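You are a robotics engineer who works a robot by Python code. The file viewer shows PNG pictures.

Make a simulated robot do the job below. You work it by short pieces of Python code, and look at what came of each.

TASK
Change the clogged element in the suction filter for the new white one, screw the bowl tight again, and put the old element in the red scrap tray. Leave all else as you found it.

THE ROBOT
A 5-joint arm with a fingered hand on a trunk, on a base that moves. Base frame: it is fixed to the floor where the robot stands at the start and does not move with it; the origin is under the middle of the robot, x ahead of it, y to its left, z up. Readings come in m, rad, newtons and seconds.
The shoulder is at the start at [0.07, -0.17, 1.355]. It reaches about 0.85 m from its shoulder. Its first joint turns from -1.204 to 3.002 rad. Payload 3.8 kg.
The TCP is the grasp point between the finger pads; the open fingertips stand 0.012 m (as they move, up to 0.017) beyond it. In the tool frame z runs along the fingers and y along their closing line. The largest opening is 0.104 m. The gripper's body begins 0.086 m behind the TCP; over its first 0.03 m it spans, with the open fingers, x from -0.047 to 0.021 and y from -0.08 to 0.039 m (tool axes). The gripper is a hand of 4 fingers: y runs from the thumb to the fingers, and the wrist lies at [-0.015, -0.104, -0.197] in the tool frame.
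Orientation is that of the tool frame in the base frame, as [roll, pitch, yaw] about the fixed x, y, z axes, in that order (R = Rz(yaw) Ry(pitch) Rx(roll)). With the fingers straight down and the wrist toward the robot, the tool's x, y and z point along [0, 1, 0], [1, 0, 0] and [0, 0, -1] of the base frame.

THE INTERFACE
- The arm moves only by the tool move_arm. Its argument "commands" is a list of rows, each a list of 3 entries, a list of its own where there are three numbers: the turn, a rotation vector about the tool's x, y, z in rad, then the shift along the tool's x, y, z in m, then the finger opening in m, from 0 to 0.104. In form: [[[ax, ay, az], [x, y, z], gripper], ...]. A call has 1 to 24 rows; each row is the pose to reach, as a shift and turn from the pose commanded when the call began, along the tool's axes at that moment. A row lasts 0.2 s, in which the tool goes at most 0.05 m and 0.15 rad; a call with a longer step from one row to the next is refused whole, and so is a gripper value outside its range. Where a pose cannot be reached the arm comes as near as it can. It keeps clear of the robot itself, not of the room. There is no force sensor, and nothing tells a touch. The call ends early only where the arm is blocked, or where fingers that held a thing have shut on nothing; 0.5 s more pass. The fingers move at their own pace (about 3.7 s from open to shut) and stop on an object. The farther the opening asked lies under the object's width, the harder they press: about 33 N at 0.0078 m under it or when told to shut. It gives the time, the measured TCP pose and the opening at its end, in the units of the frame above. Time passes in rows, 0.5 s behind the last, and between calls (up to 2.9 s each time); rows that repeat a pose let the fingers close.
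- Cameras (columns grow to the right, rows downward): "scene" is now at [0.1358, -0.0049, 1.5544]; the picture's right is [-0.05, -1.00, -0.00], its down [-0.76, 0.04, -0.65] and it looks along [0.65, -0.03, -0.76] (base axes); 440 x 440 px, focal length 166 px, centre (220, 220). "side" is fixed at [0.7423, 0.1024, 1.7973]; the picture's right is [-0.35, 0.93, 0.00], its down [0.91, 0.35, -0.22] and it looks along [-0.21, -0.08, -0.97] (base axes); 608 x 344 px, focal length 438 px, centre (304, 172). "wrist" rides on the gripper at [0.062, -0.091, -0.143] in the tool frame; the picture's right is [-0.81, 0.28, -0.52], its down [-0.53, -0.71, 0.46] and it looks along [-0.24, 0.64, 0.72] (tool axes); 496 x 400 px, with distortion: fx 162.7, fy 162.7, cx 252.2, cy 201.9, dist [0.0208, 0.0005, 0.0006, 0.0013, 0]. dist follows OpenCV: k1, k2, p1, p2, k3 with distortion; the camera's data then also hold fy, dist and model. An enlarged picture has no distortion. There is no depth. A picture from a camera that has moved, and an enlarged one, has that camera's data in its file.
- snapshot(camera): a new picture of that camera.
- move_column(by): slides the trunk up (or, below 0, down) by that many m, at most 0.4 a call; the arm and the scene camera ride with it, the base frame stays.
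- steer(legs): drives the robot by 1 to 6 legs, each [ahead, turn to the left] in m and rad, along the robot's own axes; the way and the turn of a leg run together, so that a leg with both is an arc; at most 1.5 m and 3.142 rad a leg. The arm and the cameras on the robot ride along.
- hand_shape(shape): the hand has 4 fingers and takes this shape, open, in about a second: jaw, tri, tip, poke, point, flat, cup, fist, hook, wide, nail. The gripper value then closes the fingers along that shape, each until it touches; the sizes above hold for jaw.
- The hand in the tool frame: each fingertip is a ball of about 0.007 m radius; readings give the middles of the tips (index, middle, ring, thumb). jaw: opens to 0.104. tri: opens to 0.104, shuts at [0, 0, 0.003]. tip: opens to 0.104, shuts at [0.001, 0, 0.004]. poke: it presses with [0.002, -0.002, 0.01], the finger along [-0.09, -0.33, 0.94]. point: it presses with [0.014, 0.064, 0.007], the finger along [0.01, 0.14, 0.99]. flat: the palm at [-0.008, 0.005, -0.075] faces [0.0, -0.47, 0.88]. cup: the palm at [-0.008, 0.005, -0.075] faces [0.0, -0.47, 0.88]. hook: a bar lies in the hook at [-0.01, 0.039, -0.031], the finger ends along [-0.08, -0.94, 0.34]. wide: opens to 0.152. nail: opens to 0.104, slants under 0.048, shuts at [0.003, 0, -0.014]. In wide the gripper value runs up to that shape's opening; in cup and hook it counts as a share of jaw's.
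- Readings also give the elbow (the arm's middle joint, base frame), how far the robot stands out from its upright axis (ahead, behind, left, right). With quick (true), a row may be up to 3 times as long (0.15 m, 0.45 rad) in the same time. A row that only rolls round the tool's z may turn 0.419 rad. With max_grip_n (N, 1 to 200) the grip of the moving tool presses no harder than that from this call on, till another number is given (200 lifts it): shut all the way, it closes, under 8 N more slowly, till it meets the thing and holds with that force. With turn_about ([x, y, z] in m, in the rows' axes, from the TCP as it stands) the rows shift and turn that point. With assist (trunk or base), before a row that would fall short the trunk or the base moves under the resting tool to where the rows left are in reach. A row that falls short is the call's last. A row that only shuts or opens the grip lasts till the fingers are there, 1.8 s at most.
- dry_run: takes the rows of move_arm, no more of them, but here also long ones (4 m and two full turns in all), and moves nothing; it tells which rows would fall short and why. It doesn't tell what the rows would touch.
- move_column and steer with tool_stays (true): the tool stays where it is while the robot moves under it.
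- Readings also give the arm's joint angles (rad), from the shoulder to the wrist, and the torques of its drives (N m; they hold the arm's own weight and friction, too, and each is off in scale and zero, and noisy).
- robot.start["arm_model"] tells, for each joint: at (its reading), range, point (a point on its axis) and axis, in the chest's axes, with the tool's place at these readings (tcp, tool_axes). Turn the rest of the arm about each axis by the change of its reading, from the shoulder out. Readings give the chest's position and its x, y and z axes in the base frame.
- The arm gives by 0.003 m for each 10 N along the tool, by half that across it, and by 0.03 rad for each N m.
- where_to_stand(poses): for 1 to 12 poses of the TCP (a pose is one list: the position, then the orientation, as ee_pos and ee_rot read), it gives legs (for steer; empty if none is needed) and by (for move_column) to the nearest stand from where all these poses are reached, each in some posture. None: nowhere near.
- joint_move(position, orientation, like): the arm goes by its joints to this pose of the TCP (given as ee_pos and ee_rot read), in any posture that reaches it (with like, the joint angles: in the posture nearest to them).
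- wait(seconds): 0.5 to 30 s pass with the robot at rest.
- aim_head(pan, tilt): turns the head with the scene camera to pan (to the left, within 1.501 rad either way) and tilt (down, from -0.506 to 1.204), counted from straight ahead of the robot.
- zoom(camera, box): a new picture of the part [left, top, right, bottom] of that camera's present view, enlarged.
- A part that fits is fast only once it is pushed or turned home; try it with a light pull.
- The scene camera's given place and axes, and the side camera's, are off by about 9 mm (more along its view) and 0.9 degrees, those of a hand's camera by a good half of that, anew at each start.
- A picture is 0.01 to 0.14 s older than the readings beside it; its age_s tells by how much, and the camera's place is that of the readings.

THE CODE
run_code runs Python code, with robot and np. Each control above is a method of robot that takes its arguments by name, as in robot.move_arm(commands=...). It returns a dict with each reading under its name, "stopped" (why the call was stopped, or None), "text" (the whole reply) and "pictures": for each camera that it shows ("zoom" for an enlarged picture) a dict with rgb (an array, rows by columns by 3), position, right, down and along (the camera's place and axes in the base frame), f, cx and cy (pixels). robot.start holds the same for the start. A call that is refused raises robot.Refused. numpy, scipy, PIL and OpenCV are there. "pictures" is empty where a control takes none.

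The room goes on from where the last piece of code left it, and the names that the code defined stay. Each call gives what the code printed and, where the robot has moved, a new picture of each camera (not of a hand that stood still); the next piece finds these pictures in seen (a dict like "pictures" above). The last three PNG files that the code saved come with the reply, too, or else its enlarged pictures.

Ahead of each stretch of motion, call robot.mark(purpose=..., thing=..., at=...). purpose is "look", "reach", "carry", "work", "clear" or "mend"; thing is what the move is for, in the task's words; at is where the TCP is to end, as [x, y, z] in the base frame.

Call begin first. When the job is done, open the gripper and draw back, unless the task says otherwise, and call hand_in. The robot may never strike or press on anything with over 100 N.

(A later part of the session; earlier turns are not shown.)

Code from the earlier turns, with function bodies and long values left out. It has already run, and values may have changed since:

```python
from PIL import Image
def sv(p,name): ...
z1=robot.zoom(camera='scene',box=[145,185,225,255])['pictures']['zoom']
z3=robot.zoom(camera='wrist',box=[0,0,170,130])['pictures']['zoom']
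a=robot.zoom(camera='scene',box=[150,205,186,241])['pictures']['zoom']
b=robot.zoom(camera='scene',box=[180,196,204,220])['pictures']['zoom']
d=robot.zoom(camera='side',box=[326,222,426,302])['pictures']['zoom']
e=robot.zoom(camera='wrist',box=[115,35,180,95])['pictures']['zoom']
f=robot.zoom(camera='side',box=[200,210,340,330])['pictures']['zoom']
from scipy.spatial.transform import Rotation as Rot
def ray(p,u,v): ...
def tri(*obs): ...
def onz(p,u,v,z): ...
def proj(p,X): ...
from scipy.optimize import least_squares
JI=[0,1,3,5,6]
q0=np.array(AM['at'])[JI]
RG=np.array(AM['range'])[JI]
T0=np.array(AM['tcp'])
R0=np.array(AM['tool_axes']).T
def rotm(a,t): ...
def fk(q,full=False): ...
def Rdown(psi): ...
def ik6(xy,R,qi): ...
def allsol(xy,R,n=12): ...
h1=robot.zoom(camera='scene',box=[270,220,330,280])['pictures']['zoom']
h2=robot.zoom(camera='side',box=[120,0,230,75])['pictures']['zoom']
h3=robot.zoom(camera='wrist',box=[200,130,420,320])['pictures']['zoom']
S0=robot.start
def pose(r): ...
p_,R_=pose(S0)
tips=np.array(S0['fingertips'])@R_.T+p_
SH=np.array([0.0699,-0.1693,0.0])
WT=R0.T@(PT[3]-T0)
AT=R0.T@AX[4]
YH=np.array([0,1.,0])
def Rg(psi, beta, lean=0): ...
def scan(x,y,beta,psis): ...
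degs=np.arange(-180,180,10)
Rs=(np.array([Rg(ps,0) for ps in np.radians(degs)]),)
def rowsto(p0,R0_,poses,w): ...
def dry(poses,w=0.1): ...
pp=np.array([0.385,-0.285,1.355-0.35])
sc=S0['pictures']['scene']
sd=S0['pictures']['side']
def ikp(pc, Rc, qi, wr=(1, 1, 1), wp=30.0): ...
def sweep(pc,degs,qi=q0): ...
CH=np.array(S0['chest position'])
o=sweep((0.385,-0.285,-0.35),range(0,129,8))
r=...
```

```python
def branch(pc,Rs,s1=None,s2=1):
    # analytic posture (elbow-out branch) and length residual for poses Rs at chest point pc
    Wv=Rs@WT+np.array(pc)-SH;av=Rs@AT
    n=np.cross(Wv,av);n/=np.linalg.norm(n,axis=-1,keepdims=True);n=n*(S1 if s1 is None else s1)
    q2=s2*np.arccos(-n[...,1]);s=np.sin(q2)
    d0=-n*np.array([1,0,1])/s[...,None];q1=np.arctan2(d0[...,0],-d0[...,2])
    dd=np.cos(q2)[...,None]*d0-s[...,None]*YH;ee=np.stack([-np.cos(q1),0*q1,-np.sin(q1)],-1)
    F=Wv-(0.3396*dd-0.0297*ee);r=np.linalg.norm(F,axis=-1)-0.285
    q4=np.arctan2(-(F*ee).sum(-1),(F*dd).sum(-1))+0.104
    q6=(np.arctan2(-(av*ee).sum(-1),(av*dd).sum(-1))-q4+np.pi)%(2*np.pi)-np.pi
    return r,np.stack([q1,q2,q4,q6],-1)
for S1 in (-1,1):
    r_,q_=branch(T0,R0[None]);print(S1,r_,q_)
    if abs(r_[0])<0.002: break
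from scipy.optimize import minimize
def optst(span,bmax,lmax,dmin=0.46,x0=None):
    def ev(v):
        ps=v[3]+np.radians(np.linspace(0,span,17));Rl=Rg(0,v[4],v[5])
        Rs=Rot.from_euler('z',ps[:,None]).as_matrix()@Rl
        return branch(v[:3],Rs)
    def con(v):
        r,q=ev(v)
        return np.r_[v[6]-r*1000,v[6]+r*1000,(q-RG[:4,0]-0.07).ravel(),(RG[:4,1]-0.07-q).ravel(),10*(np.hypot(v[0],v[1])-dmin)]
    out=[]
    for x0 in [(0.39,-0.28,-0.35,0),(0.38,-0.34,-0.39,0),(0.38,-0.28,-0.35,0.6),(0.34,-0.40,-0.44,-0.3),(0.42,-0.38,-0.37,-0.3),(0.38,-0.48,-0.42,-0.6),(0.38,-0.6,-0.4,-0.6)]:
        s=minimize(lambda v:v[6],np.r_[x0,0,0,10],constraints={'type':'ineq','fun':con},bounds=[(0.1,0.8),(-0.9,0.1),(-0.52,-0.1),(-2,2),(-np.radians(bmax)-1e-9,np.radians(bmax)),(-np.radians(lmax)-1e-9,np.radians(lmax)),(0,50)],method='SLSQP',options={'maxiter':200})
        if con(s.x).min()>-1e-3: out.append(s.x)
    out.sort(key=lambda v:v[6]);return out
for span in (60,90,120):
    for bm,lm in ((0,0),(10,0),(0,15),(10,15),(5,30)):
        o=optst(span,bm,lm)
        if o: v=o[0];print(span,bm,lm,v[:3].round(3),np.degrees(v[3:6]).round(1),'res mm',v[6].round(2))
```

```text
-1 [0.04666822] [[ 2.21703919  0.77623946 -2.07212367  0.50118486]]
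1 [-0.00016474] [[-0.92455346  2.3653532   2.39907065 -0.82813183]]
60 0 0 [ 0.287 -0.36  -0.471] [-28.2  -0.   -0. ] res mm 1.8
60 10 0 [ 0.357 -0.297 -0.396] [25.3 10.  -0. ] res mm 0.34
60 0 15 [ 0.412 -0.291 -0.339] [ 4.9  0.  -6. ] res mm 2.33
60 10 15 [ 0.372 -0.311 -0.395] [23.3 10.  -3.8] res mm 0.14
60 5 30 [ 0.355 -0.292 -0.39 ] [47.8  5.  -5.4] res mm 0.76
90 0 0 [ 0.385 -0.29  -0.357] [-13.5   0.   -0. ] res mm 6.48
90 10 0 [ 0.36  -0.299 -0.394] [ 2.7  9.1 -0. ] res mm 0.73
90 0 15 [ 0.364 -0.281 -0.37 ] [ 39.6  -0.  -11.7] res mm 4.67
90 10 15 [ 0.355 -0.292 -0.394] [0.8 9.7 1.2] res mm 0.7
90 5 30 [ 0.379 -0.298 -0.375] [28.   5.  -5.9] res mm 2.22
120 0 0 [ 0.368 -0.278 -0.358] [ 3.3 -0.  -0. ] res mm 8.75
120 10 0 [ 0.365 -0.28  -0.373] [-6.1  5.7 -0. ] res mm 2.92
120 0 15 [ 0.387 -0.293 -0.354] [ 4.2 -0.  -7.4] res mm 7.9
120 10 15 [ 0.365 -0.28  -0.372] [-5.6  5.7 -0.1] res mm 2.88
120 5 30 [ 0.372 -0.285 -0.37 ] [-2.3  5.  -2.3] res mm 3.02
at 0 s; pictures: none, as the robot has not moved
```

```python
from scipy.optimize import brentq
def zrel(x,y,R,off=np.zeros(3)):
    zz=np.arange(-0.62,-0.1,0.01)
    P=np.stack([np.full_like(zz,x),np.full_like(zz,y),zz],-1)-R@off
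    r,q=branch(P,np.repeat(R[None],len(zz),0))
    for j in np.nonzero(r[1:]*r[:-1]<0)[0]:
        z=brentq(lambda z:branch(np.array([x,y,z])-R@off,R[None])[0][0],zz[j],zz[j+1])
        rr,qq=branch(np.array([x,y,z])-R@off,R[None]);qq=qq[0]
        if abs(rr[0])<1e-5 and (qq>RG[:4,0]+0.03).all() and (qq<RG[:4,1]-0.03).all():
            q5=np.r_[qq,0.];q5[4]=Rot.from_matrix(fk(q5)[1].T@R).as_rotvec()@AT
            return z,q5
    return np.nan,None
for bd,ps in ((0,0),(0,30),(9,0),(9,30),(9,60)):
    print('beta',bd,'psi',ps)
    ys=np.arange(-0.2,-0.66,-0.05);print('      ',' '.join('%6.2f'%y for y in ys))
    for x in np.arange(0.15,0.56,0.05):
        print('%6.2f'%x,' '.join('%6.3f'%zrel(x,y,Rg(np.radians(ps),np.radians(bd)))[0] for y in ys))
for dm in (0.46,0.48,0.5,0.52,0.55):
    for span in (100,):
        o=optst(span,14,10,dm);v=o[0];print(dm,span,v[:3].round(3),np.degrees(v[3:6]).round(1),'res mm',v[6].round(2))
u1=robot.zoom(camera='scene',box=[100,230,270,400])['pictures']['zoom']
u2=robot.zoom(camera='wrist',box=[0,100,250,400])['pictures']['zoom']
```

```text
beta 0 psi 0
        -0.20  -0.25  -0.30  -0.35  -0.40  -0.45  -0.50  -0.55  -0.60  -0.65
  0.15 -0.597 -0.602 -0.607 -0.609 -0.608 -0.603 -0.591 -0.573 -0.547 -0.510
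  0.20 -0.500 -0.528 -0.550 -0.564 -0.571 -0.571 -0.564 -0.549 -0.526 -0.492
  0.25    nan    nan -0.473 -0.508 -0.527 -0.534 -0.532 -0.521 -0.500 -0.467
  0.30    nan    nan -0.403 -0.453 -0.481 -0.494 -0.496 -0.488 -0.469 -0.437
  0.35    nan    nan -0.369 -0.410 -0.439 -0.455 -0.459 -0.452 -0.433 -0.400
  0.40    nan -0.322 -0.351 -0.381 -0.404 -0.418 -0.421 -0.413 -0.393 -0.357
  0.45    nan    nan -0.337 -0.357 -0.373 -0.382 -0.382 -0.372 -0.348 -0.303
  0.50    nan    nan -0.321 -0.333 -0.342 -0.346 -0.341 -0.325 -0.292 -0.228
  0.55    nan    nan    nan -0.306 -0.308 -0.305 -0.293 -0.267 -0.216    nan
beta 0 psi 30
        -0.20  -0.25  -0.30  -0.35  -0.40  -0.45  -0.50  -0.55  -0.60  -0.65
  0.15    nan    nan    nan    nan    nan    nan -0.535 -0.517 -0.487 -0.441
  0.20    nan    nan    nan -0.513 -0.524 -0.526 -0.519 -0.501 -0.472 -0.426
  0.25    nan -0.419 -0.462 -0.487 -0.501 -0.504 -0.497 -0.480 -0.450 -0.403
  0.30    nan -0.386 -0.431 -0.458 -0.472 -0.476 -0.470 -0.452 -0.421 -0.370
  0.35    nan -0.354 -0.397 -0.425 -0.440 -0.444 -0.437 -0.418 -0.384 -0.325
  0.40 -0.257 -0.319 -0.360 -0.387 -0.401 -0.405 -0.396 -0.375 -0.335 -0.257
  0.45    nan -0.274 -0.316 -0.343 -0.356 -0.358 -0.346 -0.319 -0.265    nan
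  0.50    nan -0.206 -0.259 -0.286 -0.299 -0.297 -0.280 -0.238    nan    nan
  0.55    nan    nan -0.166 -0.205 -0.218 -0.209 -0.171    nan    nan    nan
beta 9 psi 0
        -0.20  -0.25  -0.30  -0.35  -0.40  -0.45  -0.50  -0.55  -0.60  -0.65
  0.15    nan -0.487 -0.523 -0.546 -0.559 -0.563 -0.560 -0.549 -0.529 -0.498
  0.20    nan    nan -0.466 -0.504 -0.525 -0.535 -0.536 -0.528 -0.509 -0.480
  0.25    nan    nan -0.424 -0.467 -0.493 -0.507 -0.510 -0.503 -0.486 -0.457
  0.30    nan    nan -0.405 -0.441 -0.466 -0.480 -0.484 -0.477 -0.460 -0.430
  0.35    nan -0.370 -0.397 -0.423 -0.443 -0.455 -0.457 -0.449 -0.430 -0.397
  0.40    nan    nan -0.392 -0.409 -0.423 -0.430 -0.429 -0.418 -0.396 -0.357
  0.45    nan    nan -0.384 -0.394 -0.402 -0.404 -0.398 -0.383 -0.355 -0.304
  0.50    nan    nan    nan -0.375 -0.377 -0.374 -0.363 -0.341 -0.302 -0.215
  0.55    nan    nan    nan    nan -0.347 -0.337 -0.318 -0.285 -0.215    nan
beta 9 psi 30
        -0.20  -0.25  -0.30  -0.35  -0.40  -0.45  -0.50  -0.55  -0.60  -0.65
  0.15    nan    nan    nan    nan    nan    nan    nan    nan    nan    nan
  0.20    nan    nan    nan    nan    nan    nan    nan    nan    nan    nan
  0.25    nan    nan    nan    nan    nan    nan    nan    nan    nan    nan
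  0.30    nan -0.382 -0.424 -0.452 -0.469 -0.476 -0.472 -0.458 -0.432 -0.388
  0.35    nan -0.362 -0.400 -0.426 -0.442 -0.447 -0.443 -0.427 -0.398 -0.346
  0.40    nan -0.336 -0.373 -0.397 -0.410 -0.414 -0.407 -0.388 -0.353 -0.286
  0.45    nan -0.298 -0.337 -0.361 -0.373 -0.374 -0.363 -0.339 -0.291    nan
  0.50    nan    nan -0.289 -0.314 -0.324 -0.322 -0.306 -0.268 -0.165    nan
  0.55    nan    nan    nan -0.247 -0.257 -0.248 -0.216    nan    nan    nan
beta 9 psi 60
        -0.20  -0.25  -0.30  -0.35  -0.40  -0.45  -0.50  -0.55  -0.60  -0.65
  0.15    nan    nan    nan    nan    nan    nan    nan    nan    nan    nan
  0.20    nan    nan    nan    nan    nan    nan    nan    nan    nan    nan
  0.25    nan    nan    nan    nan    nan    nan    nan    nan    nan    nan
  0.30    nan -0.394 -0.430    nan    nan    nan    nan    nan    nan    nan
  0.35 -0.300 -0.364 -0.402 -0.424 -0.435    nan    nan    nan    nan    nan
  0.40    nan -0.320 -0.363 -0.387 -0.398 -0.397 -0.384 -0.356 -0.302    nan
  0.45    nan -0.249 -0.308 -0.337 -0.348 -0.346 -0.327 -0.287 -0.165    nan
  0.50    nan    nan -0.217 -0.262 -0.276 -0.270 -0.238    nan    nan    nan
  0.55    nan    nan    nan    nan    nan    nan    nan    nan    nan    nan
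0.46 100 [ 0.358 -0.289 -0.388] [-1.9  8.6  1. ] res mm 1.16
0.48 100 [ 0.372 -0.304 -0.387] [ 4.1  7.3 -2.8] res mm 1.26
0.5 100 [ 0.386 -0.318 -0.384] [11.7  6.8 -7.4] res mm 1.37
0.52 100 [ 0.392 -0.342 -0.389] [  9.6   6.  -10. ] res mm 2.44
0.55 100 [ 0.39  -0.388 -0.401] [ -1.7   3.9 -10. ] res mm 7.32
at 0 s; pictures: 044_zoom.png, 045_zoom.png
```

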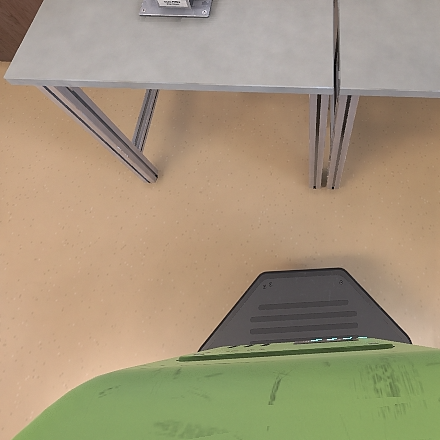

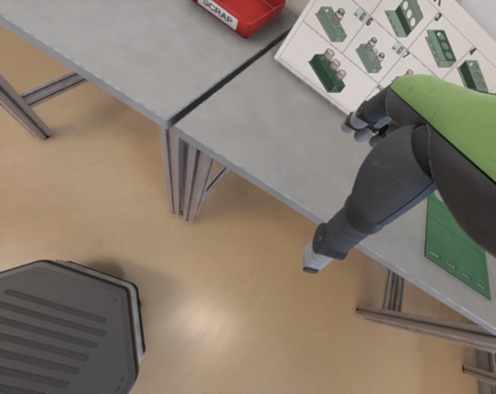

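```python
OBS=[]  # (camera name, mount rotation, picture, point name, u, v)
KNOWN={}
def camR(p): return np.array([p['right'],p['down'],p['along']]).T
def add(cam,p,**pts):
    for k,(u,v) in pts.items(): OBS.append((cam,p,k,u,v))
KNOWN['i0'],KNOWN['m0'],KNOWN['r0'],KNOWN['t0']=tips
add('scene',h1,t0=(160,373),i0=(71,153))
add('side',h2,t0=(433,44),i0=(332,287))
add('wrist',h3,t0=(96,346),i0=(152,136),m0=(173,150))
add('scene',a,old=(174,131),sNR=(354,361),sFR=(388,210),sNL=(67,354),sFL=(118,204),bNL=(116,287),bNR=(279,293),bFR=(305,172))
add('side',d,old=(340,166),sNR=(223,41),sFR=(157,194),sNL=(451,145),sFL=(389,301),bNL=(407,132),bNR=(280,76),bFR=(226,203))
add('wrist',z3,sNR=(187,203),sFR=(298,187),sNL=(3,63),bNL=(33,26),bNR=(139,106),bFR=(243,106),tNL=(412,241))
add('scene',b,new=(200,174));add('side',f,new=(408,248),tNL=(389,99),tFL=(303,309),tFR=(140,237),tNR=(231,32));add('wrist',e,new=(253,106))
add('scene',z1,tNL=(298,220),tFL=(308,107),tFR=(428,107),tNR=(432,220))
CAMS=['scene','side','wrist'];CAL={c_:np.zeros(6) for c_ in CAMS}
def corr(p,cam,v=None):
    v=CAL[cam] if v is None else v
    Rc=camR(p);R2=Rc@Rot.from_rotvec(v[3:]).as_matrix()
    q=dict(p);q['position']=np.array(p['position'])+Rc@v[:3];q['right'],q['down'],q['along']=R2.T;return q
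def bundle(verbose=True):
    names=sorted({o[2] for o in OBS if o[2] not in KNOWN});names=[k for k in names if sum(o[2]==k for o in OBS)>1]
    X0=np.array([tri(*[(o[1],o[3],o[4]) for o in OBS if o[2]==k])[0] for k in names])
    sig=np.r_[[.005,.005,.009],[.009]*3,[.005,.005,.009],[.009]*3,[.003,.003,.005],[.005]*3]
    use=[o for o in OBS if o[2] in KNOWN or o[2] in names]
    def fun(v):
        X=dict(zip(names,v[18:].reshape(-1,3)));X.update(KNOWN);r=[]
        for cam,p,k,u,w in use:
            i=CAMS.index(cam);q=corr(p,cam,v[6*i:6*i+6]);o,dd=ray(q,u,w);dx=X[k]-o
            s=0.0015 if k in KNOWN else (0.0012 if k[0] in 'tb' else 0.0005)
            r.append((dx-dd*(dx@dd))/s)
        return np.r_[v[:18]/sig,np.concatenate(r)]
    s=least_squares(fun,np.r_[np.zeros(18),X0.ravel()],x_scale=0.01)
    for i,c_ in enumerate(CAMS): CAL[c_]=s.x[6*i:6*i+6]
    C=np.sqrt(np.diag(np.linalg.inv(s.jac.T@s.jac)))[18:].reshape(-1,3)
    X=dict(zip(names,s.x[18:].reshape(-1,3)))
    if verbose:
        for k,c_ in zip(names,C): print(k,X[k].round(4),c_.round(4))
        print({k:v.round(4).tolist() for k,v in CAL.items()})
        rr=np.linalg.norm(s.fun[18:].reshape(-1,3),axis=1);print([(o[0],o[2],round(float(x),1)) for o,x in zip(use,rr) if x>1.8],'cost',s.cost)
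    return X
X=bundle()
dc=corr(d,'side');ac=corr(a,'scene');fc=corr(f,'side')
print('elem dia',np.linalg.norm(onz(dc,297,166,X['old'][2])-onz(dc,384,166,X['old'][2])))
print('collar dia',np.linalg.norm(onz(dc,322,103,X['bNL'][2]+.01)-onz(dc,322,232,X['bNL'][2]+.01)))
```

```text
bFR [0.7063 0.1964 0.8885] [0.0033 0.0033 0.0033]
bNL [0.6464 0.2653 0.889 ] [0.0031 0.0038 0.0034]
bNR [0.6414 0.2005 0.8891] [0.0029 0.0033 0.0033]
new [0.7907 0.1179 0.9032] [0.0035 0.0028 0.003 ]
old [0.6765 0.2316 0.9502] [0.003  0.0034 0.0029]
sFL [0.7214 0.2882 0.8525] [0.0036 0.0039 0.0037]
sFR [0.7126 0.1675 0.8529] [0.0032 0.0031 0.0033]
sNL [0.6411 0.2941 0.8524] [0.0031 0.0039 0.0035]
sNR [0.6313 0.1739 0.852 ] [0.0027 0.0031 0.0032]
tFL [0.8553 0.0643 0.8836] [0.0041 0.0028 0.0039]
tFR [ 0.8506 -0.0619  0.8828] [0.0039 0.0023 0.0038]
tNL [0.701  0.0693 0.8824] [0.003  0.0025 0.0031]
tNR [ 0.6955 -0.0565  0.8805] [0.0028 0.002  0.0034]
{'scene': [0.0042, -0.0002, -0.0, -0.0129, 0.0002, -0.0102], 'side': [0.0015, 0.0007, 0.0078, -0.0051, -0.0078, 0.0104], 'wrist': [-0.0001, 0.0001, 0.0034, 0.0016, -0.0022, 0.0032]}
[('wrist', 'sNL', 2.2)] cost 22.111344662762026
elem dia 0.037839926004155956
collar dia 0.05859803750980058
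at 0 s; pictures: none, as the robot has not moved
```

```python
GC=np.array([-0.002,0,0.003])   # grip centre in the tool frame
def Rz(t): return rotm(np.array([0,0,1.]),t)
def twist_err(v,span,n=21,pitch=0.003):
    dps=np.radians(np.linspace(0,span,n));Rs=Rot.from_euler('z',(v[3]+dps)[:,None]).as_matrix()@Rg(0,v[4],v[5])
    C=np.array(v[:3])+np.outer(dps/2/np.pi*pitch,[0,0,1])
    r,q=branch(C-Rs@GC,Rs);g=0
    for k,s in enumerate((.0005,.0005,.0007)):
        g=g+(branch(C+np.eye(3)[k]*s-Rs@GC,Rs)[0]-r)**2
    for k in (0,1):
        R2=rotm(np.eye(3)[k],np.radians(1.0))@Rs;g=g+(branch(C-R2@GC,R2)[0]-r)**2
    return r/np.sqrt(g),q
def optst2(span,x0,bounds):
    def con(v):
        r,q=twist_err(v,span)
        return np.r_[v[6]-r,v[6]+r,(q-RG[:4,0]-0.06).ravel(),(RG[:4,1]-0.06-q).ravel()]
    s=minimize(lambda v:v[6],np.r_[x0,5],constraints={'type':'ineq','fun':con},bounds=bounds+[(0,50)],method='SLSQP',options={'maxiter':300})
    return s.x,con(s.x).min()
for span in (90,100,110,120,130):
    v,cm=optst2(span,[0.36,-0.295,-0.39,-0.1,0.14,0],[(0.3,0.45),(-0.4,-0.2),(-0.5,-0.3),(-1,1),(0,0.21),(-0.05,0.05)])
    print(span,v[:3].round(3),np.degrees(v[3:6]).round(1),v[6].round(2),round(cm,3))
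print('sensitivity, span 110')
for x in (0.35,0.36,0.37,0.38,0.39):
    print(x,[ (lambda o:round(float(o[0][6]),2) if o[1]>-1e-3 else None)(optst2(110,[x,y,-0.39,-0.1,0.14,0],[(x,x+1e-6),(y,y+1e-6),(-0.5,-0.3),(-1,1),(0,0.21),(-0.07,0.07)])) for y in (-0.27,-0.28,-0.29,-0.30,-0.31,-0.32)])
u1c=corr(u1,'scene');u2c=corr(u2,'wrist');sdc=corr(sd,'side');scc=corr(sc,'scene')
print('leg',tri((u1c,309,189),(u2c,169,213)),'left leg',tri((u1c,158,178),(u2c,50,135)))
print('table',tri((scc,103,260),(sdc,527,233)),tri((scc,229,264),(sdc,276,125)))
print([onz(sdc,*uv,0.3) for uv in [(278,75),(300,27),(419,70),(401,122),(352,140),(300,122)]])
```

```text
90 [ 0.353 -0.288 -0.396] [-4.  10.3  2.9] 0.39 -0.0
100 [ 0.352 -0.271 -0.384] [-5.3  9.8  2.9] 0.6 -0.0
110 [ 0.362 -0.275 -0.379] [-4.9  8.   0.9] 0.91 -0.0
120 [ 0.366 -0.264 -0.365] [-3.3  6.7 -0.8] 1.35 -0.0
130 [ 0.379 -0.281 -0.367] [-4.6  3.9 -2.9] 2.32 -0.0
sensitivity, span 110
0.35 [1.01, 1.56, 2.64, 3.66, 4.58, 5.42]
0.36 [0.91, 0.96, 1.22, 1.91, 2.61, 3.33]
0.37 [0.97, 0.94, 0.92, 1.08, 1.69, 2.32]
0.38 [1.09, 1.0, 0.97, 0.95, 1.0, 1.53]
0.39 [1.86, 1.5, 1.38, 1.32, 1.36, 1.56]
leg (array([ 0.4864, -0.0321,  0.0453]), [0.0042, 0.0042]) left leg (array([0.5511, 0.4649, 0.0388]), [0.0041, 0.0041])
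table (array([0.5088, 0.5129, 0.8438]), [0.0025, 0.0025]) (array([ 0.4656, -0.0732,  0.8422]), [0.0031, 0.0031])
[array([ 0.1263, -0.2416,  0.3   ]), array([-0.0839, -0.2337,  0.3   ]), array([-0.0695,  0.2376,  0.3   ]), array([0.1445, 0.2363, 0.3   ]), array([0.268 , 0.0939, 0.3   ]), array([ 0.2685, -0.1024,  0.3   ])]
at 0 s; pictures: none, as the robot has not moved
```

```python
def show(r):
    print(r['stopped'],'t',r['time'],'pos',r['ee_pos'],'rot',r['ee_rot'],'w',r['width']);
    print(' q',r['joint angles'],'tq',r['joint torques']);print(' base',r['robot x, y, heading'],'chest',r['chest position'],r['chest axes']);print(' tips',r['fingertips'])
robot.mark(purpose='reach',thing='bowl of the suction filter',at=[0.683,0.271,1.028])
r=robot.steer(legs=[[0,0.7397],[0.2814,0]]);show(r);LAST=r
```

```text
None t 4.1 pos [0.6775, 0.269, 1.0285] rot [-3.141, -0.001, 2.313] w 0.1036
 q [-0.927, 2.368, 0.0, 2.398, 0.0, -0.827, 2.368] tq [10.56, 5.74, 0.59, -0.84, -0.17, -0.63, -0.04]
 base [0.2045, 0.1873, 0.745] chest [0.201, 0.1845, 1.3548] [[0.736, 0.6769, 0.0019], [-0.6769, 0.7361, 0.0002], [-0.0013, -0.0014, 1.0]]
 tips [[0.006, 0.0583, 0.0025], [-0.0104, 0.0604, 0.0044], [-0.0283, 0.0588, -0.0002], [-0.0003, -0.0588, 0.0021]]
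at 4 s; pictures: scene, wrist, side
```

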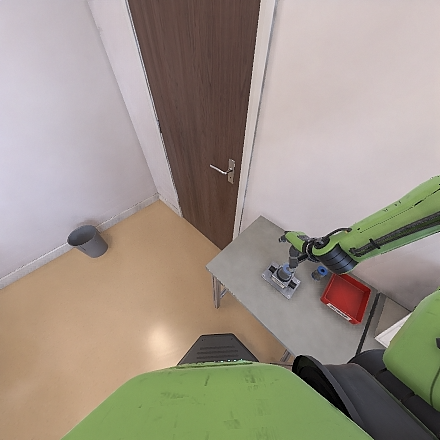

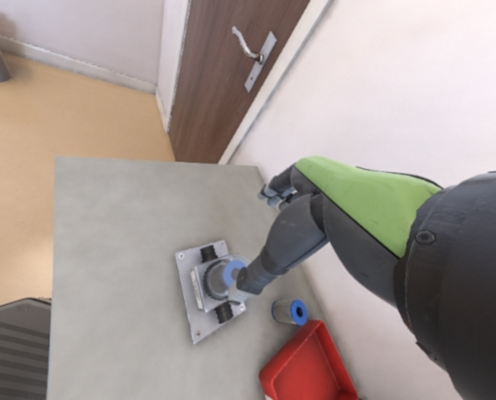

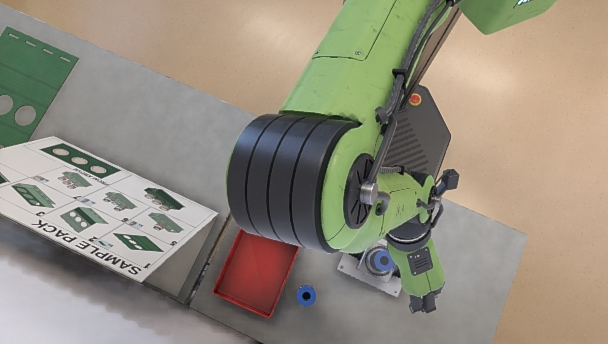

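```python
def zoomat(cam,P,half,base=None):
    p=(base or seen[cam]);u,v=proj(p,P);H,W=p['rgb'].shape[:2]
    hw=half*W/H
    return robot.zoom(camera=cam,box=[int(max(0,u-hw)),int(max(0,v-half)),int(min(W,u+hw)),int(min(H,v+half))])['pictures']['zoom']
g1=robot.zoom(camera='wrist',box=[165,230,315,350])['pictures']['zoom']
g2=robot.zoom(camera='scene',box=[256,226,336,306])['pictures']['zoom']
g3=robot.zoom(camera='side',box=[285,225,455,321])['pictures']['zoom']
p_,R_=pose(LAST);tips1=np.array(LAST['fingertips'])@R_.T+p_
for g,cn in ((g1,'wrist'),(g2,'scene'),(g3,'side')):
    gc=corr(g,cn);print(cn,{k:proj(gc,v).round(1).tolist() for k,v in X.items()},proj(gc,tips1).round(1).tolist())
print(LAST['text'])
```

```text
wrist {'bFR': [252.6, 219.9], 'bNL': [94.0, 137.6], 'bNR': [130.4, 289.8], 'new': [443.1, 283.3], 'old': [231.0, 164.1], 'sFL': [186.4, 57.6], 'sFR': [252.2, 270.2], 'sNL': [49.4, 98.8], 'sNR': [104.7, 360.5], 'tFL': [520.7, 309.5], 'tFR': [632.9, 554.1], 'tNL': [348.4, 516.0], 'tNR': [479.5, 907.8]} [[319.5, -111.9], [350.5, -91.2], [391.2, -70.0], [230.0, 216.8]]
scene {'bFR': [217.6, 276.8], 'bNL': [95.6, 278.5], 'bNR': [174.3, 341.8], 'new': [373.0, 250.7], 'old': [182.9, 242.9], 'sFL': [103.5, 208.9], 'sFR': [240.5, 312.4], 'sNL': [47.5, 278.0], 'sNR': [186.1, 394.0], 'tFL': [459.7, 242.3], 'tFR': [645.4, 357.4], 'tNL': [387.1, 403.0], 'tNR': [587.7, 548.7]} [[133.3, 81.4], [155.1, 79.6], [183.6, 77.0], [197.7, 245.1]]
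side {'bFR': [260.6, 158.4], 'bNL': [410.5, 99.9], 'bNR': [304.2, 51.4], 'new': [77.2, 255.8], 'old': [355.4, 127.8], 'sFL': [396.0, 240.1], 'sFR': [203.5, 151.2], 'sNL': [447.3, 110.9], 'sNR': [258.5, 23.8], 'tFL': [-54.0, 332.5], 'tFR': [-260.4, 241.9], 'tNL': [52.0, 70.7], 'tNR': [-147.4, -14.0]} [[521.8, 267.5], [490.9, 285.3], [457.1, 297.9], [404.1, 39.3]]
time: 4.1
ee_pos: [0.6775, 0.269, 1.0285]
ee_rot: [-3.141, -0.001, 2.313]
width: 0.1036
shape: jaw
fingertips: [[0.006, 0.0583, 0.0025], [-0.0104, 0.0604, 0.0044], [-0.0283, 0.0588, -0.0002], [-0.0003, -0.0588, 0.0021]]
joint angles: [-0.927, 2.368, 0.0, 2.398, 0.0, -0.827, 2.368]
joint torques: [10.56, 5.74, 0.59, -0.84, -0.17, -0.63, -0.04]
elbow: [0.6858, 0.0773, 1.4758]
trunk travel left (down, up): [-0.807, 0.133]
robot x, y, heading: [0.2045, 0.1873, 0.745]
stands out: [0.481, 0.272, 0.309, 0.486]
chest position: [0.201, 0.1845, 1.3548]
chest axes: [[0.736, 0.6769, 0.0019], [-0.6769, 0.7361, 0.0002], [-0.0013, -0.0014, 1.0]]
head pan, tilt: [-0.054, 0.864]
at 4 s; pictures: 048_zoom.png, 049_zoom.png, 050_zoom.png
```

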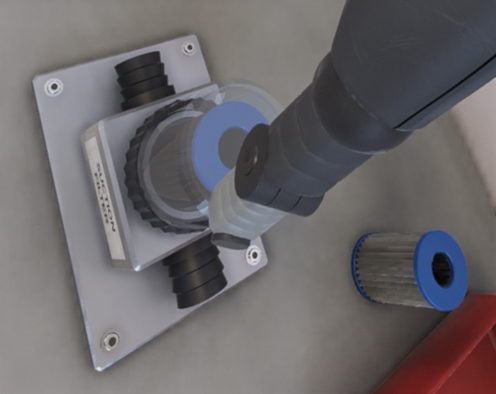

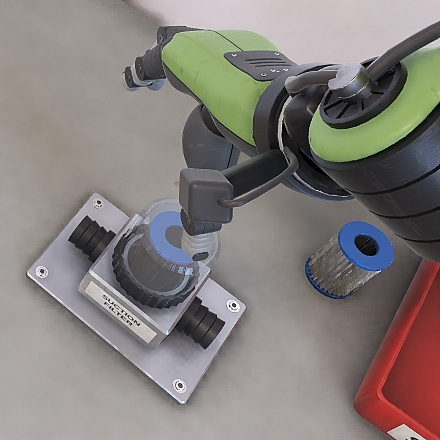

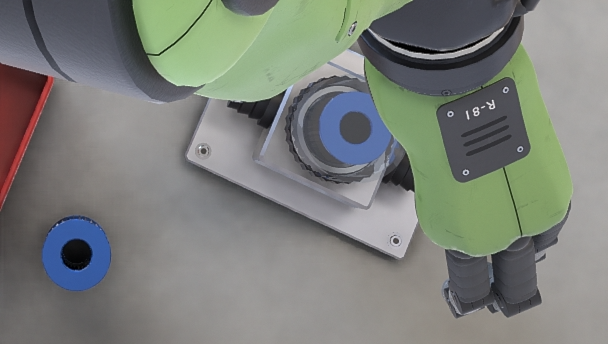

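```python
add('wrist',g1,sNL=(54,87),sFL=(188.5,47.5),sFR=(254.5,255.5),sNR=(111,342),new=(442,270),old=(235,148))
add('scene',g2,sNL=(41.5,271.5),sFL=(98,202.5),sFR=(234,305.5),sNR=(180,386),new=(366,245),old=(177,236),tNL=(379,394))
OBS.pop()
add('side',g3,sFR=(203,151),sFL=(395.5,240.5),new=(77,255),old=(355,127.5))
KNOWN['i1'],KNOWN['m1'],KNOWN['r1'],KNOWN['t1']=tips1
add('wrist',g1,t1=(231,224));add('scene',g2,t1=(197,245),i1=(132,80))
def gkey(cam,p): return (cam,)+tuple(np.round(p['position'],4))
STAND0={gkey('scene',a),gkey('wrist',z3)}
def bundle(verbose=True):
    names=sorted({o[2] for o in OBS if o[2] not in KNOWN});names=[k for k in names if len({gkey(o[0],o[1]) for o in OBS if o[2]==k})>1]
    X0=np.array([tri(*[(o[1],o[3],o[4]) for o in OBS if o[2]==k])[0] for k in names])
    use=[o for o in OBS if o[2] in KNOWN or o[2] in names]
    gs=sorted({gkey(o[0],o[1]) for o in use if o[0]!='side'})
    sig=np.r_[[.005,.005,.009],[.009]*3,[.005,.005,.009],[.009]*3,[.003,.003,.005],[.005]*3,[.004,.004,.005],([.0005]*3+[.0015]*3)*len(gs)];n0=len(sig)
    def fun(v):
        X=dict(zip(names,v[n0:].reshape(-1,3)));X.update(KNOWN);r=[]
        Rs=Rz(v[20]);ts=np.r_[v[18:20],0]
        for cam,p,k,u,w in use:
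            i=CAMS.index(cam);cv=v[6*i:6*i+6];gk=gkey(cam,p)
            if cam!='side': j=21+6*gs.index(gk);cv=cv+v[j:j+6]
            o,dd=ray(corr(p,cam,cv),u,w);P=X[k]
            if gk in STAND0: o=Rs@o+ts;dd=Rs@dd
            if k in KNOWN and k.endswith('0'): P=Rs@P+ts
            dx=P-o;s=0.0015 if k in KNOWN else (0.0015 if k[0] in 'tb' else 0.0005)
            r.append((dx-dd*(dx@dd))/s)
        return np.r_[v[:n0]/sig,np.concatenate(r)]
    s=least_squares(fun,np.r_[np.zeros(n0),X0.ravel()],x_scale=0.01)
    for i,c_ in enumerate(CAMS): CAL[c_]=s.x[6*i:6*i+6]
    C=np.sqrt(np.diag(np.linalg.inv(s.jac.T@s.jac)))[n0:].reshape(-1,3)
    X=dict(zip(names,s.x[n0:].reshape(-1,3)))
    if verbose:
        for k,c_ in zip(names,C): print(k,X[k].round(4),c_.round(4))
        print({k:v.round(4).tolist() for k,v in CAL.items()},'stand',s.x[18:21].round(4))
        rr=np.linalg.norm(s.fun[n0:].reshape(-1,3),axis=1);print([(o[0],o[2],round(float(x),1)) for o,x in zip(use,rr) if x>1.8],'cost',s.cost)
    return X
X=bundle()
print('screw centre',np.mean([X[k] for k in ('sNL','sNR','sFL','sFR')],0))
g4=robot.zoom(camera='wrist',box=[190,245,270,310])['pictures']['zoom']
g5=robot.zoom(camera='scene',box=[270,258,302,290])['pictures']['zoom']
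```

```text
bFR [0.7104 0.201  0.8862] [0.002  0.0014 0.0029]
bNL [0.6501 0.2703 0.8867] [0.0019 0.0014 0.003 ]
bNR [0.6451 0.205  0.8869] [0.0019 0.0014 0.0029]
new [0.7949 0.1219 0.9011] [0.0019 0.0012 0.0023]
old [0.6803 0.2362 0.9487] [0.0015 0.0008 0.0022]
sFL [0.7258 0.2936 0.8495] [0.0018 0.0009 0.0029]
sFR [0.7168 0.172  0.8503] [0.0017 0.001  0.0026]
sNL [0.6448 0.2994 0.8496] [0.0015 0.0008 0.0028]
sNR [0.6351 0.1783 0.8496] [0.0015 0.001  0.0026]
tFL [0.8603 0.0683 0.8811] [0.0028 0.0019 0.0038]
tFR [ 0.8555 -0.0585  0.8807] [0.0029 0.0024 0.0038]
tNL [0.7051 0.0732 0.8803] [0.0021 0.0016 0.0028]
tNR [ 0.6996 -0.0533  0.8785] [0.0022 0.0022 0.0035]
{'scene': [0.0044, -0.0014, -0.0016, -0.0141, -0.0002, -0.0104], 'side': [0.0024, 0.0027, 0.0041, -0.008, -0.0063, 0.01], 'wrist': [-0.0007, -0.0003, 0.0031, -0.0007, -0.0019, 0.0032]} stand [0.0024 0.0016 0.0017]
[('wrist', 'sNR', 1.9), ('wrist', 'sNL', 2.7)] cost 24.86212061935379
screw centre [0.68062135 0.23583777 0.84974857]
at 4 s; pictures: 051_zoom.png, 052_zoom.png
```

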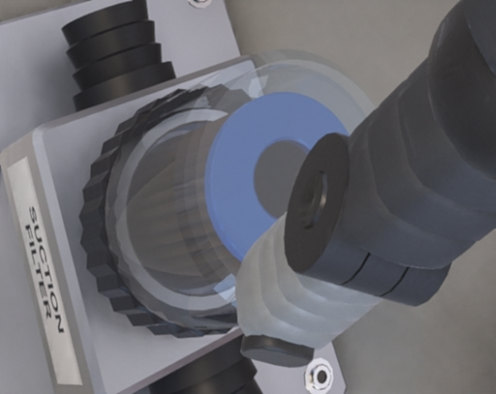

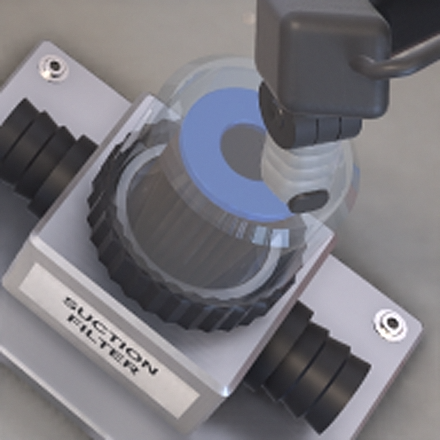

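```python
import cv2
AXY=np.array([0.6805,0.2360])
def circ(c,r,z,n=72):
    t=np.linspace(0,2*np.pi,n);return np.c_[c[0]+r*np.cos(t),c[1]+r*np.sin(t),np.full(n,z)]
def over(p,cam,curves,k=2,dots=True):
    im=cv2.resize(np.ascontiguousarray(p['rgb']).astype(np.uint8),None,fx=k,fy=k,interpolation=cv2.INTER_CUBIC);pc=corr(p,cam)
    cols=[(255,0,0),(0,255,0),(255,255,0),(0,255,255),(255,0,255),(255,128,0)]
    for i,cv in enumerate(curves):
        for u,v in proj(pc,cv): cv2.circle(im,(int(round(u*k)),int(round(v*k))),1,cols[i%6],-1)
    return im
cs=[circ(AXY,0.019,0.9487),circ(AXY,0.026,0.954),circ(AXY,0.030,0.888),circ(AXY,0.030,0.900)]
Image.fromarray(over(g5,'scene',cs)).save('o1.png');Image.fromarray(over(g4,'wrist',cs)).save('o2.png')
im=over(d,'side',cs[:2],3)[200:800,650:1350];Image.fromarray(im).save('o3.png')
```

```text
at 4 s; pictures: o1.png, o2.png, o3.png
```

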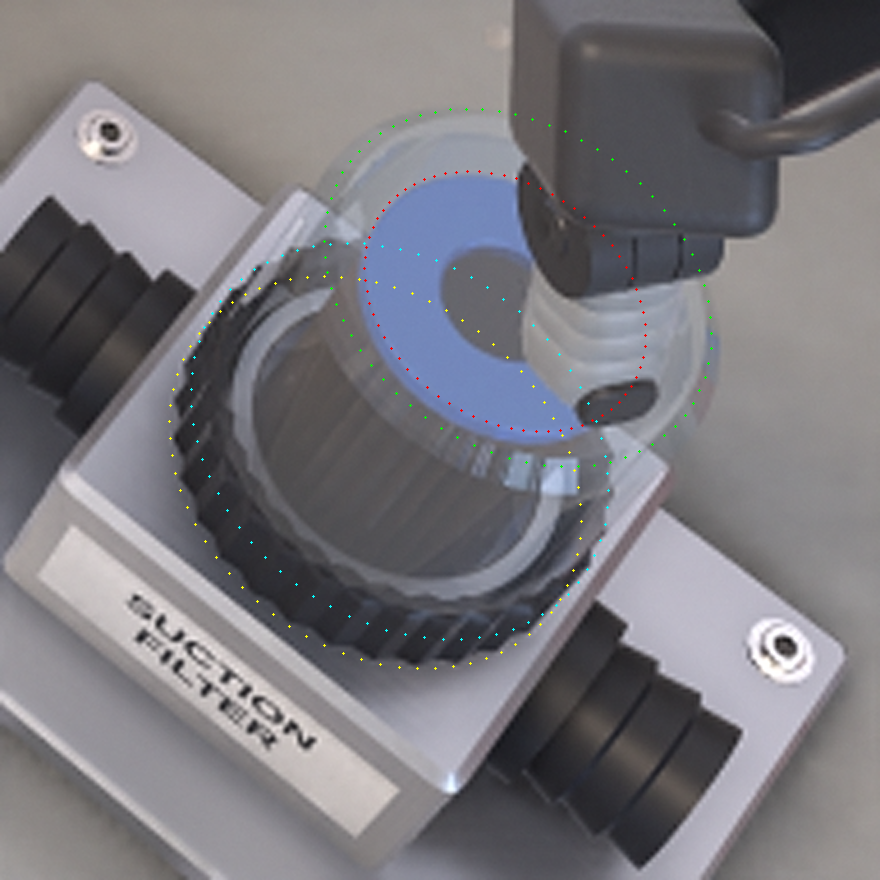

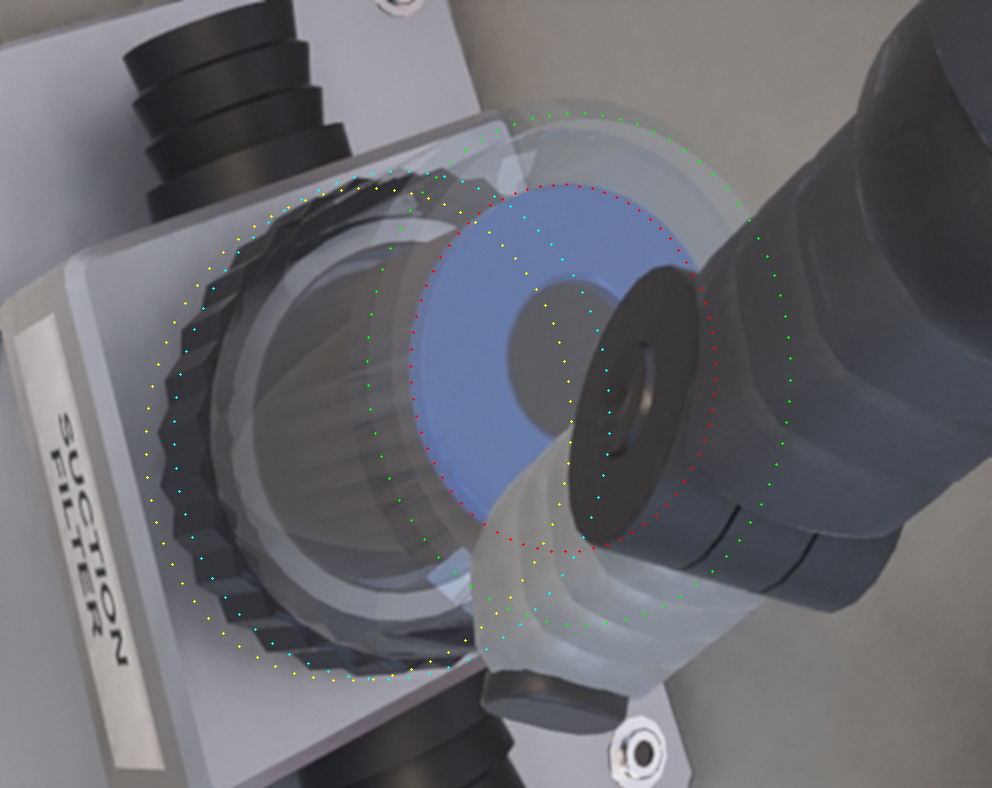

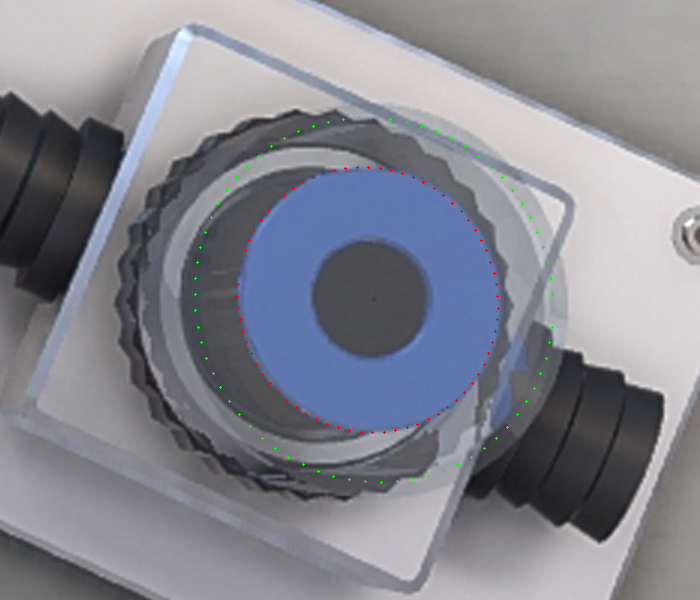

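```python
CYAW=0.743;CP=np.array([0.2015,0.1849,1.3549])
def toc(P): return Rz(-CYAW)@(np.array(P)-CP)
def tow(p): return Rz(CYAW)@np.array(p)+CP
BC=toc([*AXY,0.938]);print(BC,toc(X['new']),toc([0.78,0.008,0.9]))
for span in (90,100,110,115):
  for lm in (0.04,0.07,0.12):
    v,cm=optst2(span,[BC[0],BC[1],-0.38,-0.1,0.14,0],[(BC[0],BC[0]+1e-6),(BC[1],BC[1]+1e-6),(-0.5,-0.3),(-1,1),(0,0.21),(-lm,lm)])
    print(span,lm,v[:3].round(4),np.degrees(v[3:6]).round(1),v[6].round(2),round(cm,3))
```

```text
[ 0.38732506 -0.28641143 -0.4169    ] [ 0.3943896  -0.4478926  -0.45382772] [ 0.30635901 -0.52163207 -0.4549    ]
90 0.04 [ 0.3873 -0.2864 -0.3685] [22.1  8.3 -2.3] 1.21 -0.0
90 0.07 [ 0.3873 -0.2864 -0.3682] [20.  8. -4.] 0.79 -0.0
90 0.12 [ 0.3873 -0.2864 -0.3681] [18.1  7.7 -5.8] 0.47 -0.0
100 0.04 [ 0.3873 -0.2864 -0.3676] [14.6  7.7 -2.3] 1.35 -0.0
100 0.07 [ 0.3873 -0.2864 -0.3673] [13.9  7.4 -4. ] 0.99 -0.0
100 0.12 [ 0.3873 -0.2864 -0.3672] [13.3  7.  -5.8] 0.7 -0.0
110 0.04 [ 0.3873 -0.2864 -0.3666] [ 7.8  7.  -2.3] 1.57 -0.0
110 0.07 [ 0.3873 -0.2864 -0.3663] [ 8.1  6.6 -4. ] 1.28 -0.0
110 0.12 [ 0.3873 -0.2864 -0.3662] [ 8.5  6.2 -5.8] 1.01 -0.0
115 0.04 [ 0.3873 -0.2864 -0.3661] [ 4.7  6.6 -2.3] 1.72 0.0
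115 0.07 [ 0.3873 -0.2864 -0.3658] [ 5.3  6.1 -4. ] 1.45 -0.0
115 0.12 [ 0.3873 -0.2864 -0.3657] [ 6.1  5.8 -5.8] 1.2 -0.0
at 4 s; pictures: none, as the robot has not moved
```

```python
CMD=[T0.copy(),Rdown(0)]   # commanded TCP pose, chest frame
WID=0.104
def project(C,R,sig=(.0005,.0005,.0007,np.radians(1),np.radians(1),np.radians(0.3)),gc=None):
    gc=GC if gc is None else gc
    sig=np.array(sig);x=np.zeros(6)
    def ps(x):
        R2=Rot.from_rotvec(x[3:]*sig[3:]).as_matrix()@R;return np.array(C)+x[:3]*sig[:3]-R2@gc,R2
    def res(x):
        p,R2=ps(x);return branch(p,R2[None])[0][0]+0.00016
    for it in range(6):
        r=res(x);g=np.array([(res(x+0.01*np.eye(6)[k])-r)/0.01 for k in range(6)])
        x=g*(g@x-r)/(g@g)
    return (*ps(x),x*sig)
def dryc(poses,w=None):
    return robot.dry_run(commands=rowsto(*CMD,poses,WID if w is None else w))['text'].split('\n')[0]
LOG=[]
def report(r):
    global LAST
    LAST=r;p,R=pose(r);pc=toc(p);Rc=Rz(-CYAW)@R;LOG.append((r,CMD[0].copy(),CMD[1].copy(),CP.copy()))
    print('stop',r['stopped'],'t',r['time'],'C',(p+R@GC).round(4),'w',r['width'],'chest',r['chest position'],'vs',CP.round(4))
    print('  err mm',((pc-CMD[0])*1000).round(1),'deg',np.degrees(Rot.from_matrix(Rc@CMD[1].T).as_rotvec()).round(2),'q',np.array(r['joint angles'])[JI].tolist(),'tq',np.array(r['joint torques'])[JI].tolist())
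def go(poses,w=None,**kw):
    global CMD,WID
    w=WID if w is None else w
    r=robot.move_arm(commands=rowsto(*CMD,poses,w),**kw)
    CMD=[np.array(poses[-1][0]),np.array(poses[-1][1])];WID=float(w[-1] if hasattr(w,'__len__') else w)
    report(r)
    if r['stopped']: print(r['text'])
    return r
def col(by):
    r=robot.move_column(by=float(by));CP[2]+=by;report(r)
    if r['stopped']: print(r['text'])
    return r
robot.mark(purpose='reach',thing='bowl of the suction filter',at=[0.6805,0.236,0.941])
r=robot.hand_shape(shape='tri');report(r);print(r['fingertips'])
BETA,LEAN,ZB=np.radians(6.2),np.radians(-5.8),-0.3662
def tw(deg,dz=0.): return project(np.r_[BC[:2],ZB+dz],Rg(np.radians(deg),BETA,LEAN))
P=[tw(k,(k-8.5)/360*0.003) for k in np.linspace(8.5,118.5,15)]
for p,R,x in P: print((x[:3]*1000).round(2),np.degrees(x[3:]).round(2),branch(p,R[None])[1].round(2))
print(dryc([x[:2] for x in P]))
```

```text
stop None t 5.0 C [0.6798 0.2694 1.0242] w 0.1021 chest [0.2036, 0.1867, 1.3562] vs [0.2015 0.1849 1.3549]
  err mm [ 2.8  0.6 -1.3] deg [ 0.06  0.03 -0.05] q [-0.925, 2.368, 2.398, -0.827, 2.368] tq [10.14, 6.19, -0.92, -0.48, 0.01]
[[0.008, 0.0583, 0.0032], [-0.0099, 0.0591, 0.0039], [-0.0251, -0.0068, -0.0517], [-0.0001, -0.0594, 0.0023]]
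[ 0.    0.02 -0.1 ] [ 0.26 -0.99  0.02] [[-1.01  2.32  2.33 -0.77]]
[-0.01 -0.01  0.04] [-0.06  0.34 -0.  ] [[-0.98  2.27  2.3  -0.65]]
[-0.03 -0.06  0.16] [-0.09  1.   -0.  ] [[-0.96  2.22  2.27 -0.53]]
[-0.06 -0.08  0.22] [-0.05  1.    0.  ] [[-0.94  2.18  2.24 -0.42]]
[-0.05 -0.06  0.16] [-0.03  0.51  0.  ] [[-0.92  2.15  2.21 -0.32]]
[ 0.03  0.03 -0.07] [ 0.03 -0.15 -0.  ] [[-0.91  2.12  2.18 -0.22]]
[ 0.14  0.13 -0.34] [ 0.35 -0.4  -0.  ] [[-0.91  2.12  2.14 -0.1 ]]
[ 0.11  0.09 -0.26] [ 0.47 -0.08  0.  ] [[-0.92  2.14  2.09  0.01]]
[ 0.01  0.01 -0.02] [0.04 0.   0.  ] [[-0.93  2.18  2.05  0.11]]
[-0.07 -0.05  0.15] [-0.49 -0.13 -0.  ] [[-0.94  2.21  2.02  0.19]]
[-0.11 -0.08  0.21] [-0.87 -0.3  -0.  ] [[-0.95  2.25  1.99  0.27]]
[-0.1  -0.08  0.2 ] [-0.97 -0.4   0.  ] [[-0.97  2.3   1.95  0.36]]
[-0.07 -0.06  0.13] [-0.75 -0.35  0.  ] [[-0.99  2.34  1.91  0.44]]
[-0.01 -0.01  0.03] [-0.17 -0.08  0.  ] [[-1.02  2.38  1.87  0.53]]
[ 0.07  0.05 -0.11] [ 0.81  0.43 -0.01] [[-1.04  2.42  1.82  0.62]]
every row is in reach
at 5 s; pictures: scene, wrist, side
```

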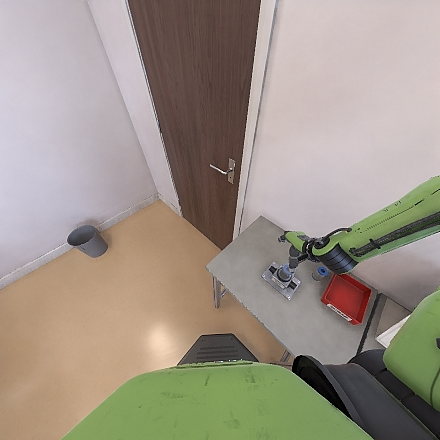

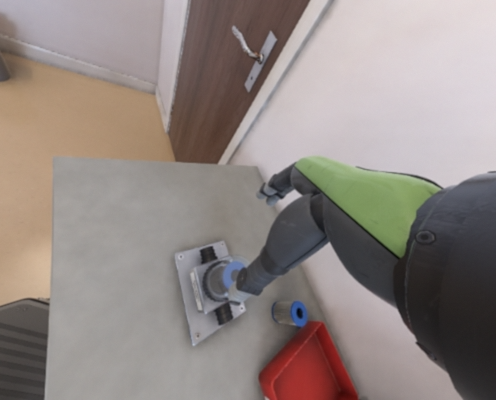

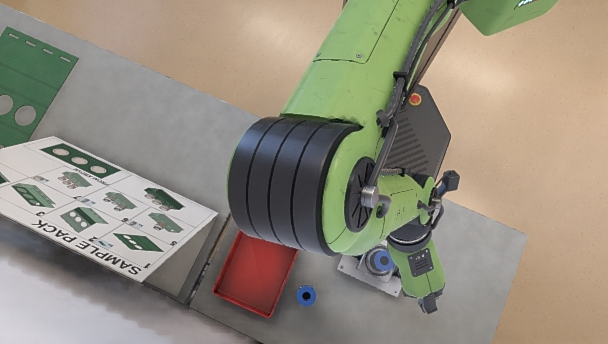

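```python
print(LAST['text'])
k1=robot.zoom(camera='wrist',box=[165,230,315,350])['pictures']['zoom']
k2=robot.zoom(camera='scene',box=[256,226,336,306])['pictures']['zoom']
for g in (g1,k1,g2,k2): print(g['position'],g['right'],g['along'])
pts=[np.array([X[k] for k in ('sNL','sNR','sFL','sFR','new','old')]),circ(AXY,0.019,0.9487),circ(X['new'],0.019,X['new'][2])]
Image.fromarray(over(k1,'wrist',pts)).save('o1.png');Image.fromarray(over(k2,'scene',pts)).save('o2.png')
```

```text
time: 5.0
ee_pos: [0.6785, 0.2709, 1.0272]
ee_rot: [-3.141, -0.001, 2.313]
width: 0.1021
shape: tri
fingertips: [[0.008, 0.0583, 0.0032], [-0.0099, 0.0591, 0.0039], [-0.0251, -0.0068, -0.0517], [-0.0001, -0.0594, 0.0023]]
joint angles: [-0.925, 2.368, 0.0, 2.398, 0.0, -0.827, 2.368]
joint torques: [10.14, 6.19, 0.63, -0.92, -0.14, -0.48, 0.01]
elbow: [0.6858, 0.0773, 1.4758]
trunk travel left (down, up): [-0.807, 0.133]
robot x, y, heading: [0.2044, 0.1872, 0.745]
stands out: [0.483, 0.272, 0.309, 0.486]
chest position: [0.2036, 0.1867, 1.3562]
chest axes: [[0.7358, 0.6771, -0.0001], [-0.6771, 0.7358, 0.0003], [0.0002, -0.0001, 1.0]]
head pan, tilt: [-0.054, 0.862]
[0.5687 0.2548 1.1722] [ 0.7518 -0.409   0.5172] [ 0.6389  0.2576 -0.7249]
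[0.5695 0.2554 1.1713] [ 0.7514 -0.4097  0.5171] [ 0.6391  0.2575 -0.7247]
[0.304  0.2734 1.5546] [ 6.363e-01 -7.714e-01 -3.000e-04] [ 0.5025  0.4147 -0.7586]
[0.3062 0.2753 1.5543] [ 6.366e-01 -7.712e-01 -3.000e-04] [ 0.5012  0.4139 -0.7599]
at 5 s; pictures: o1.png, o2.png
```

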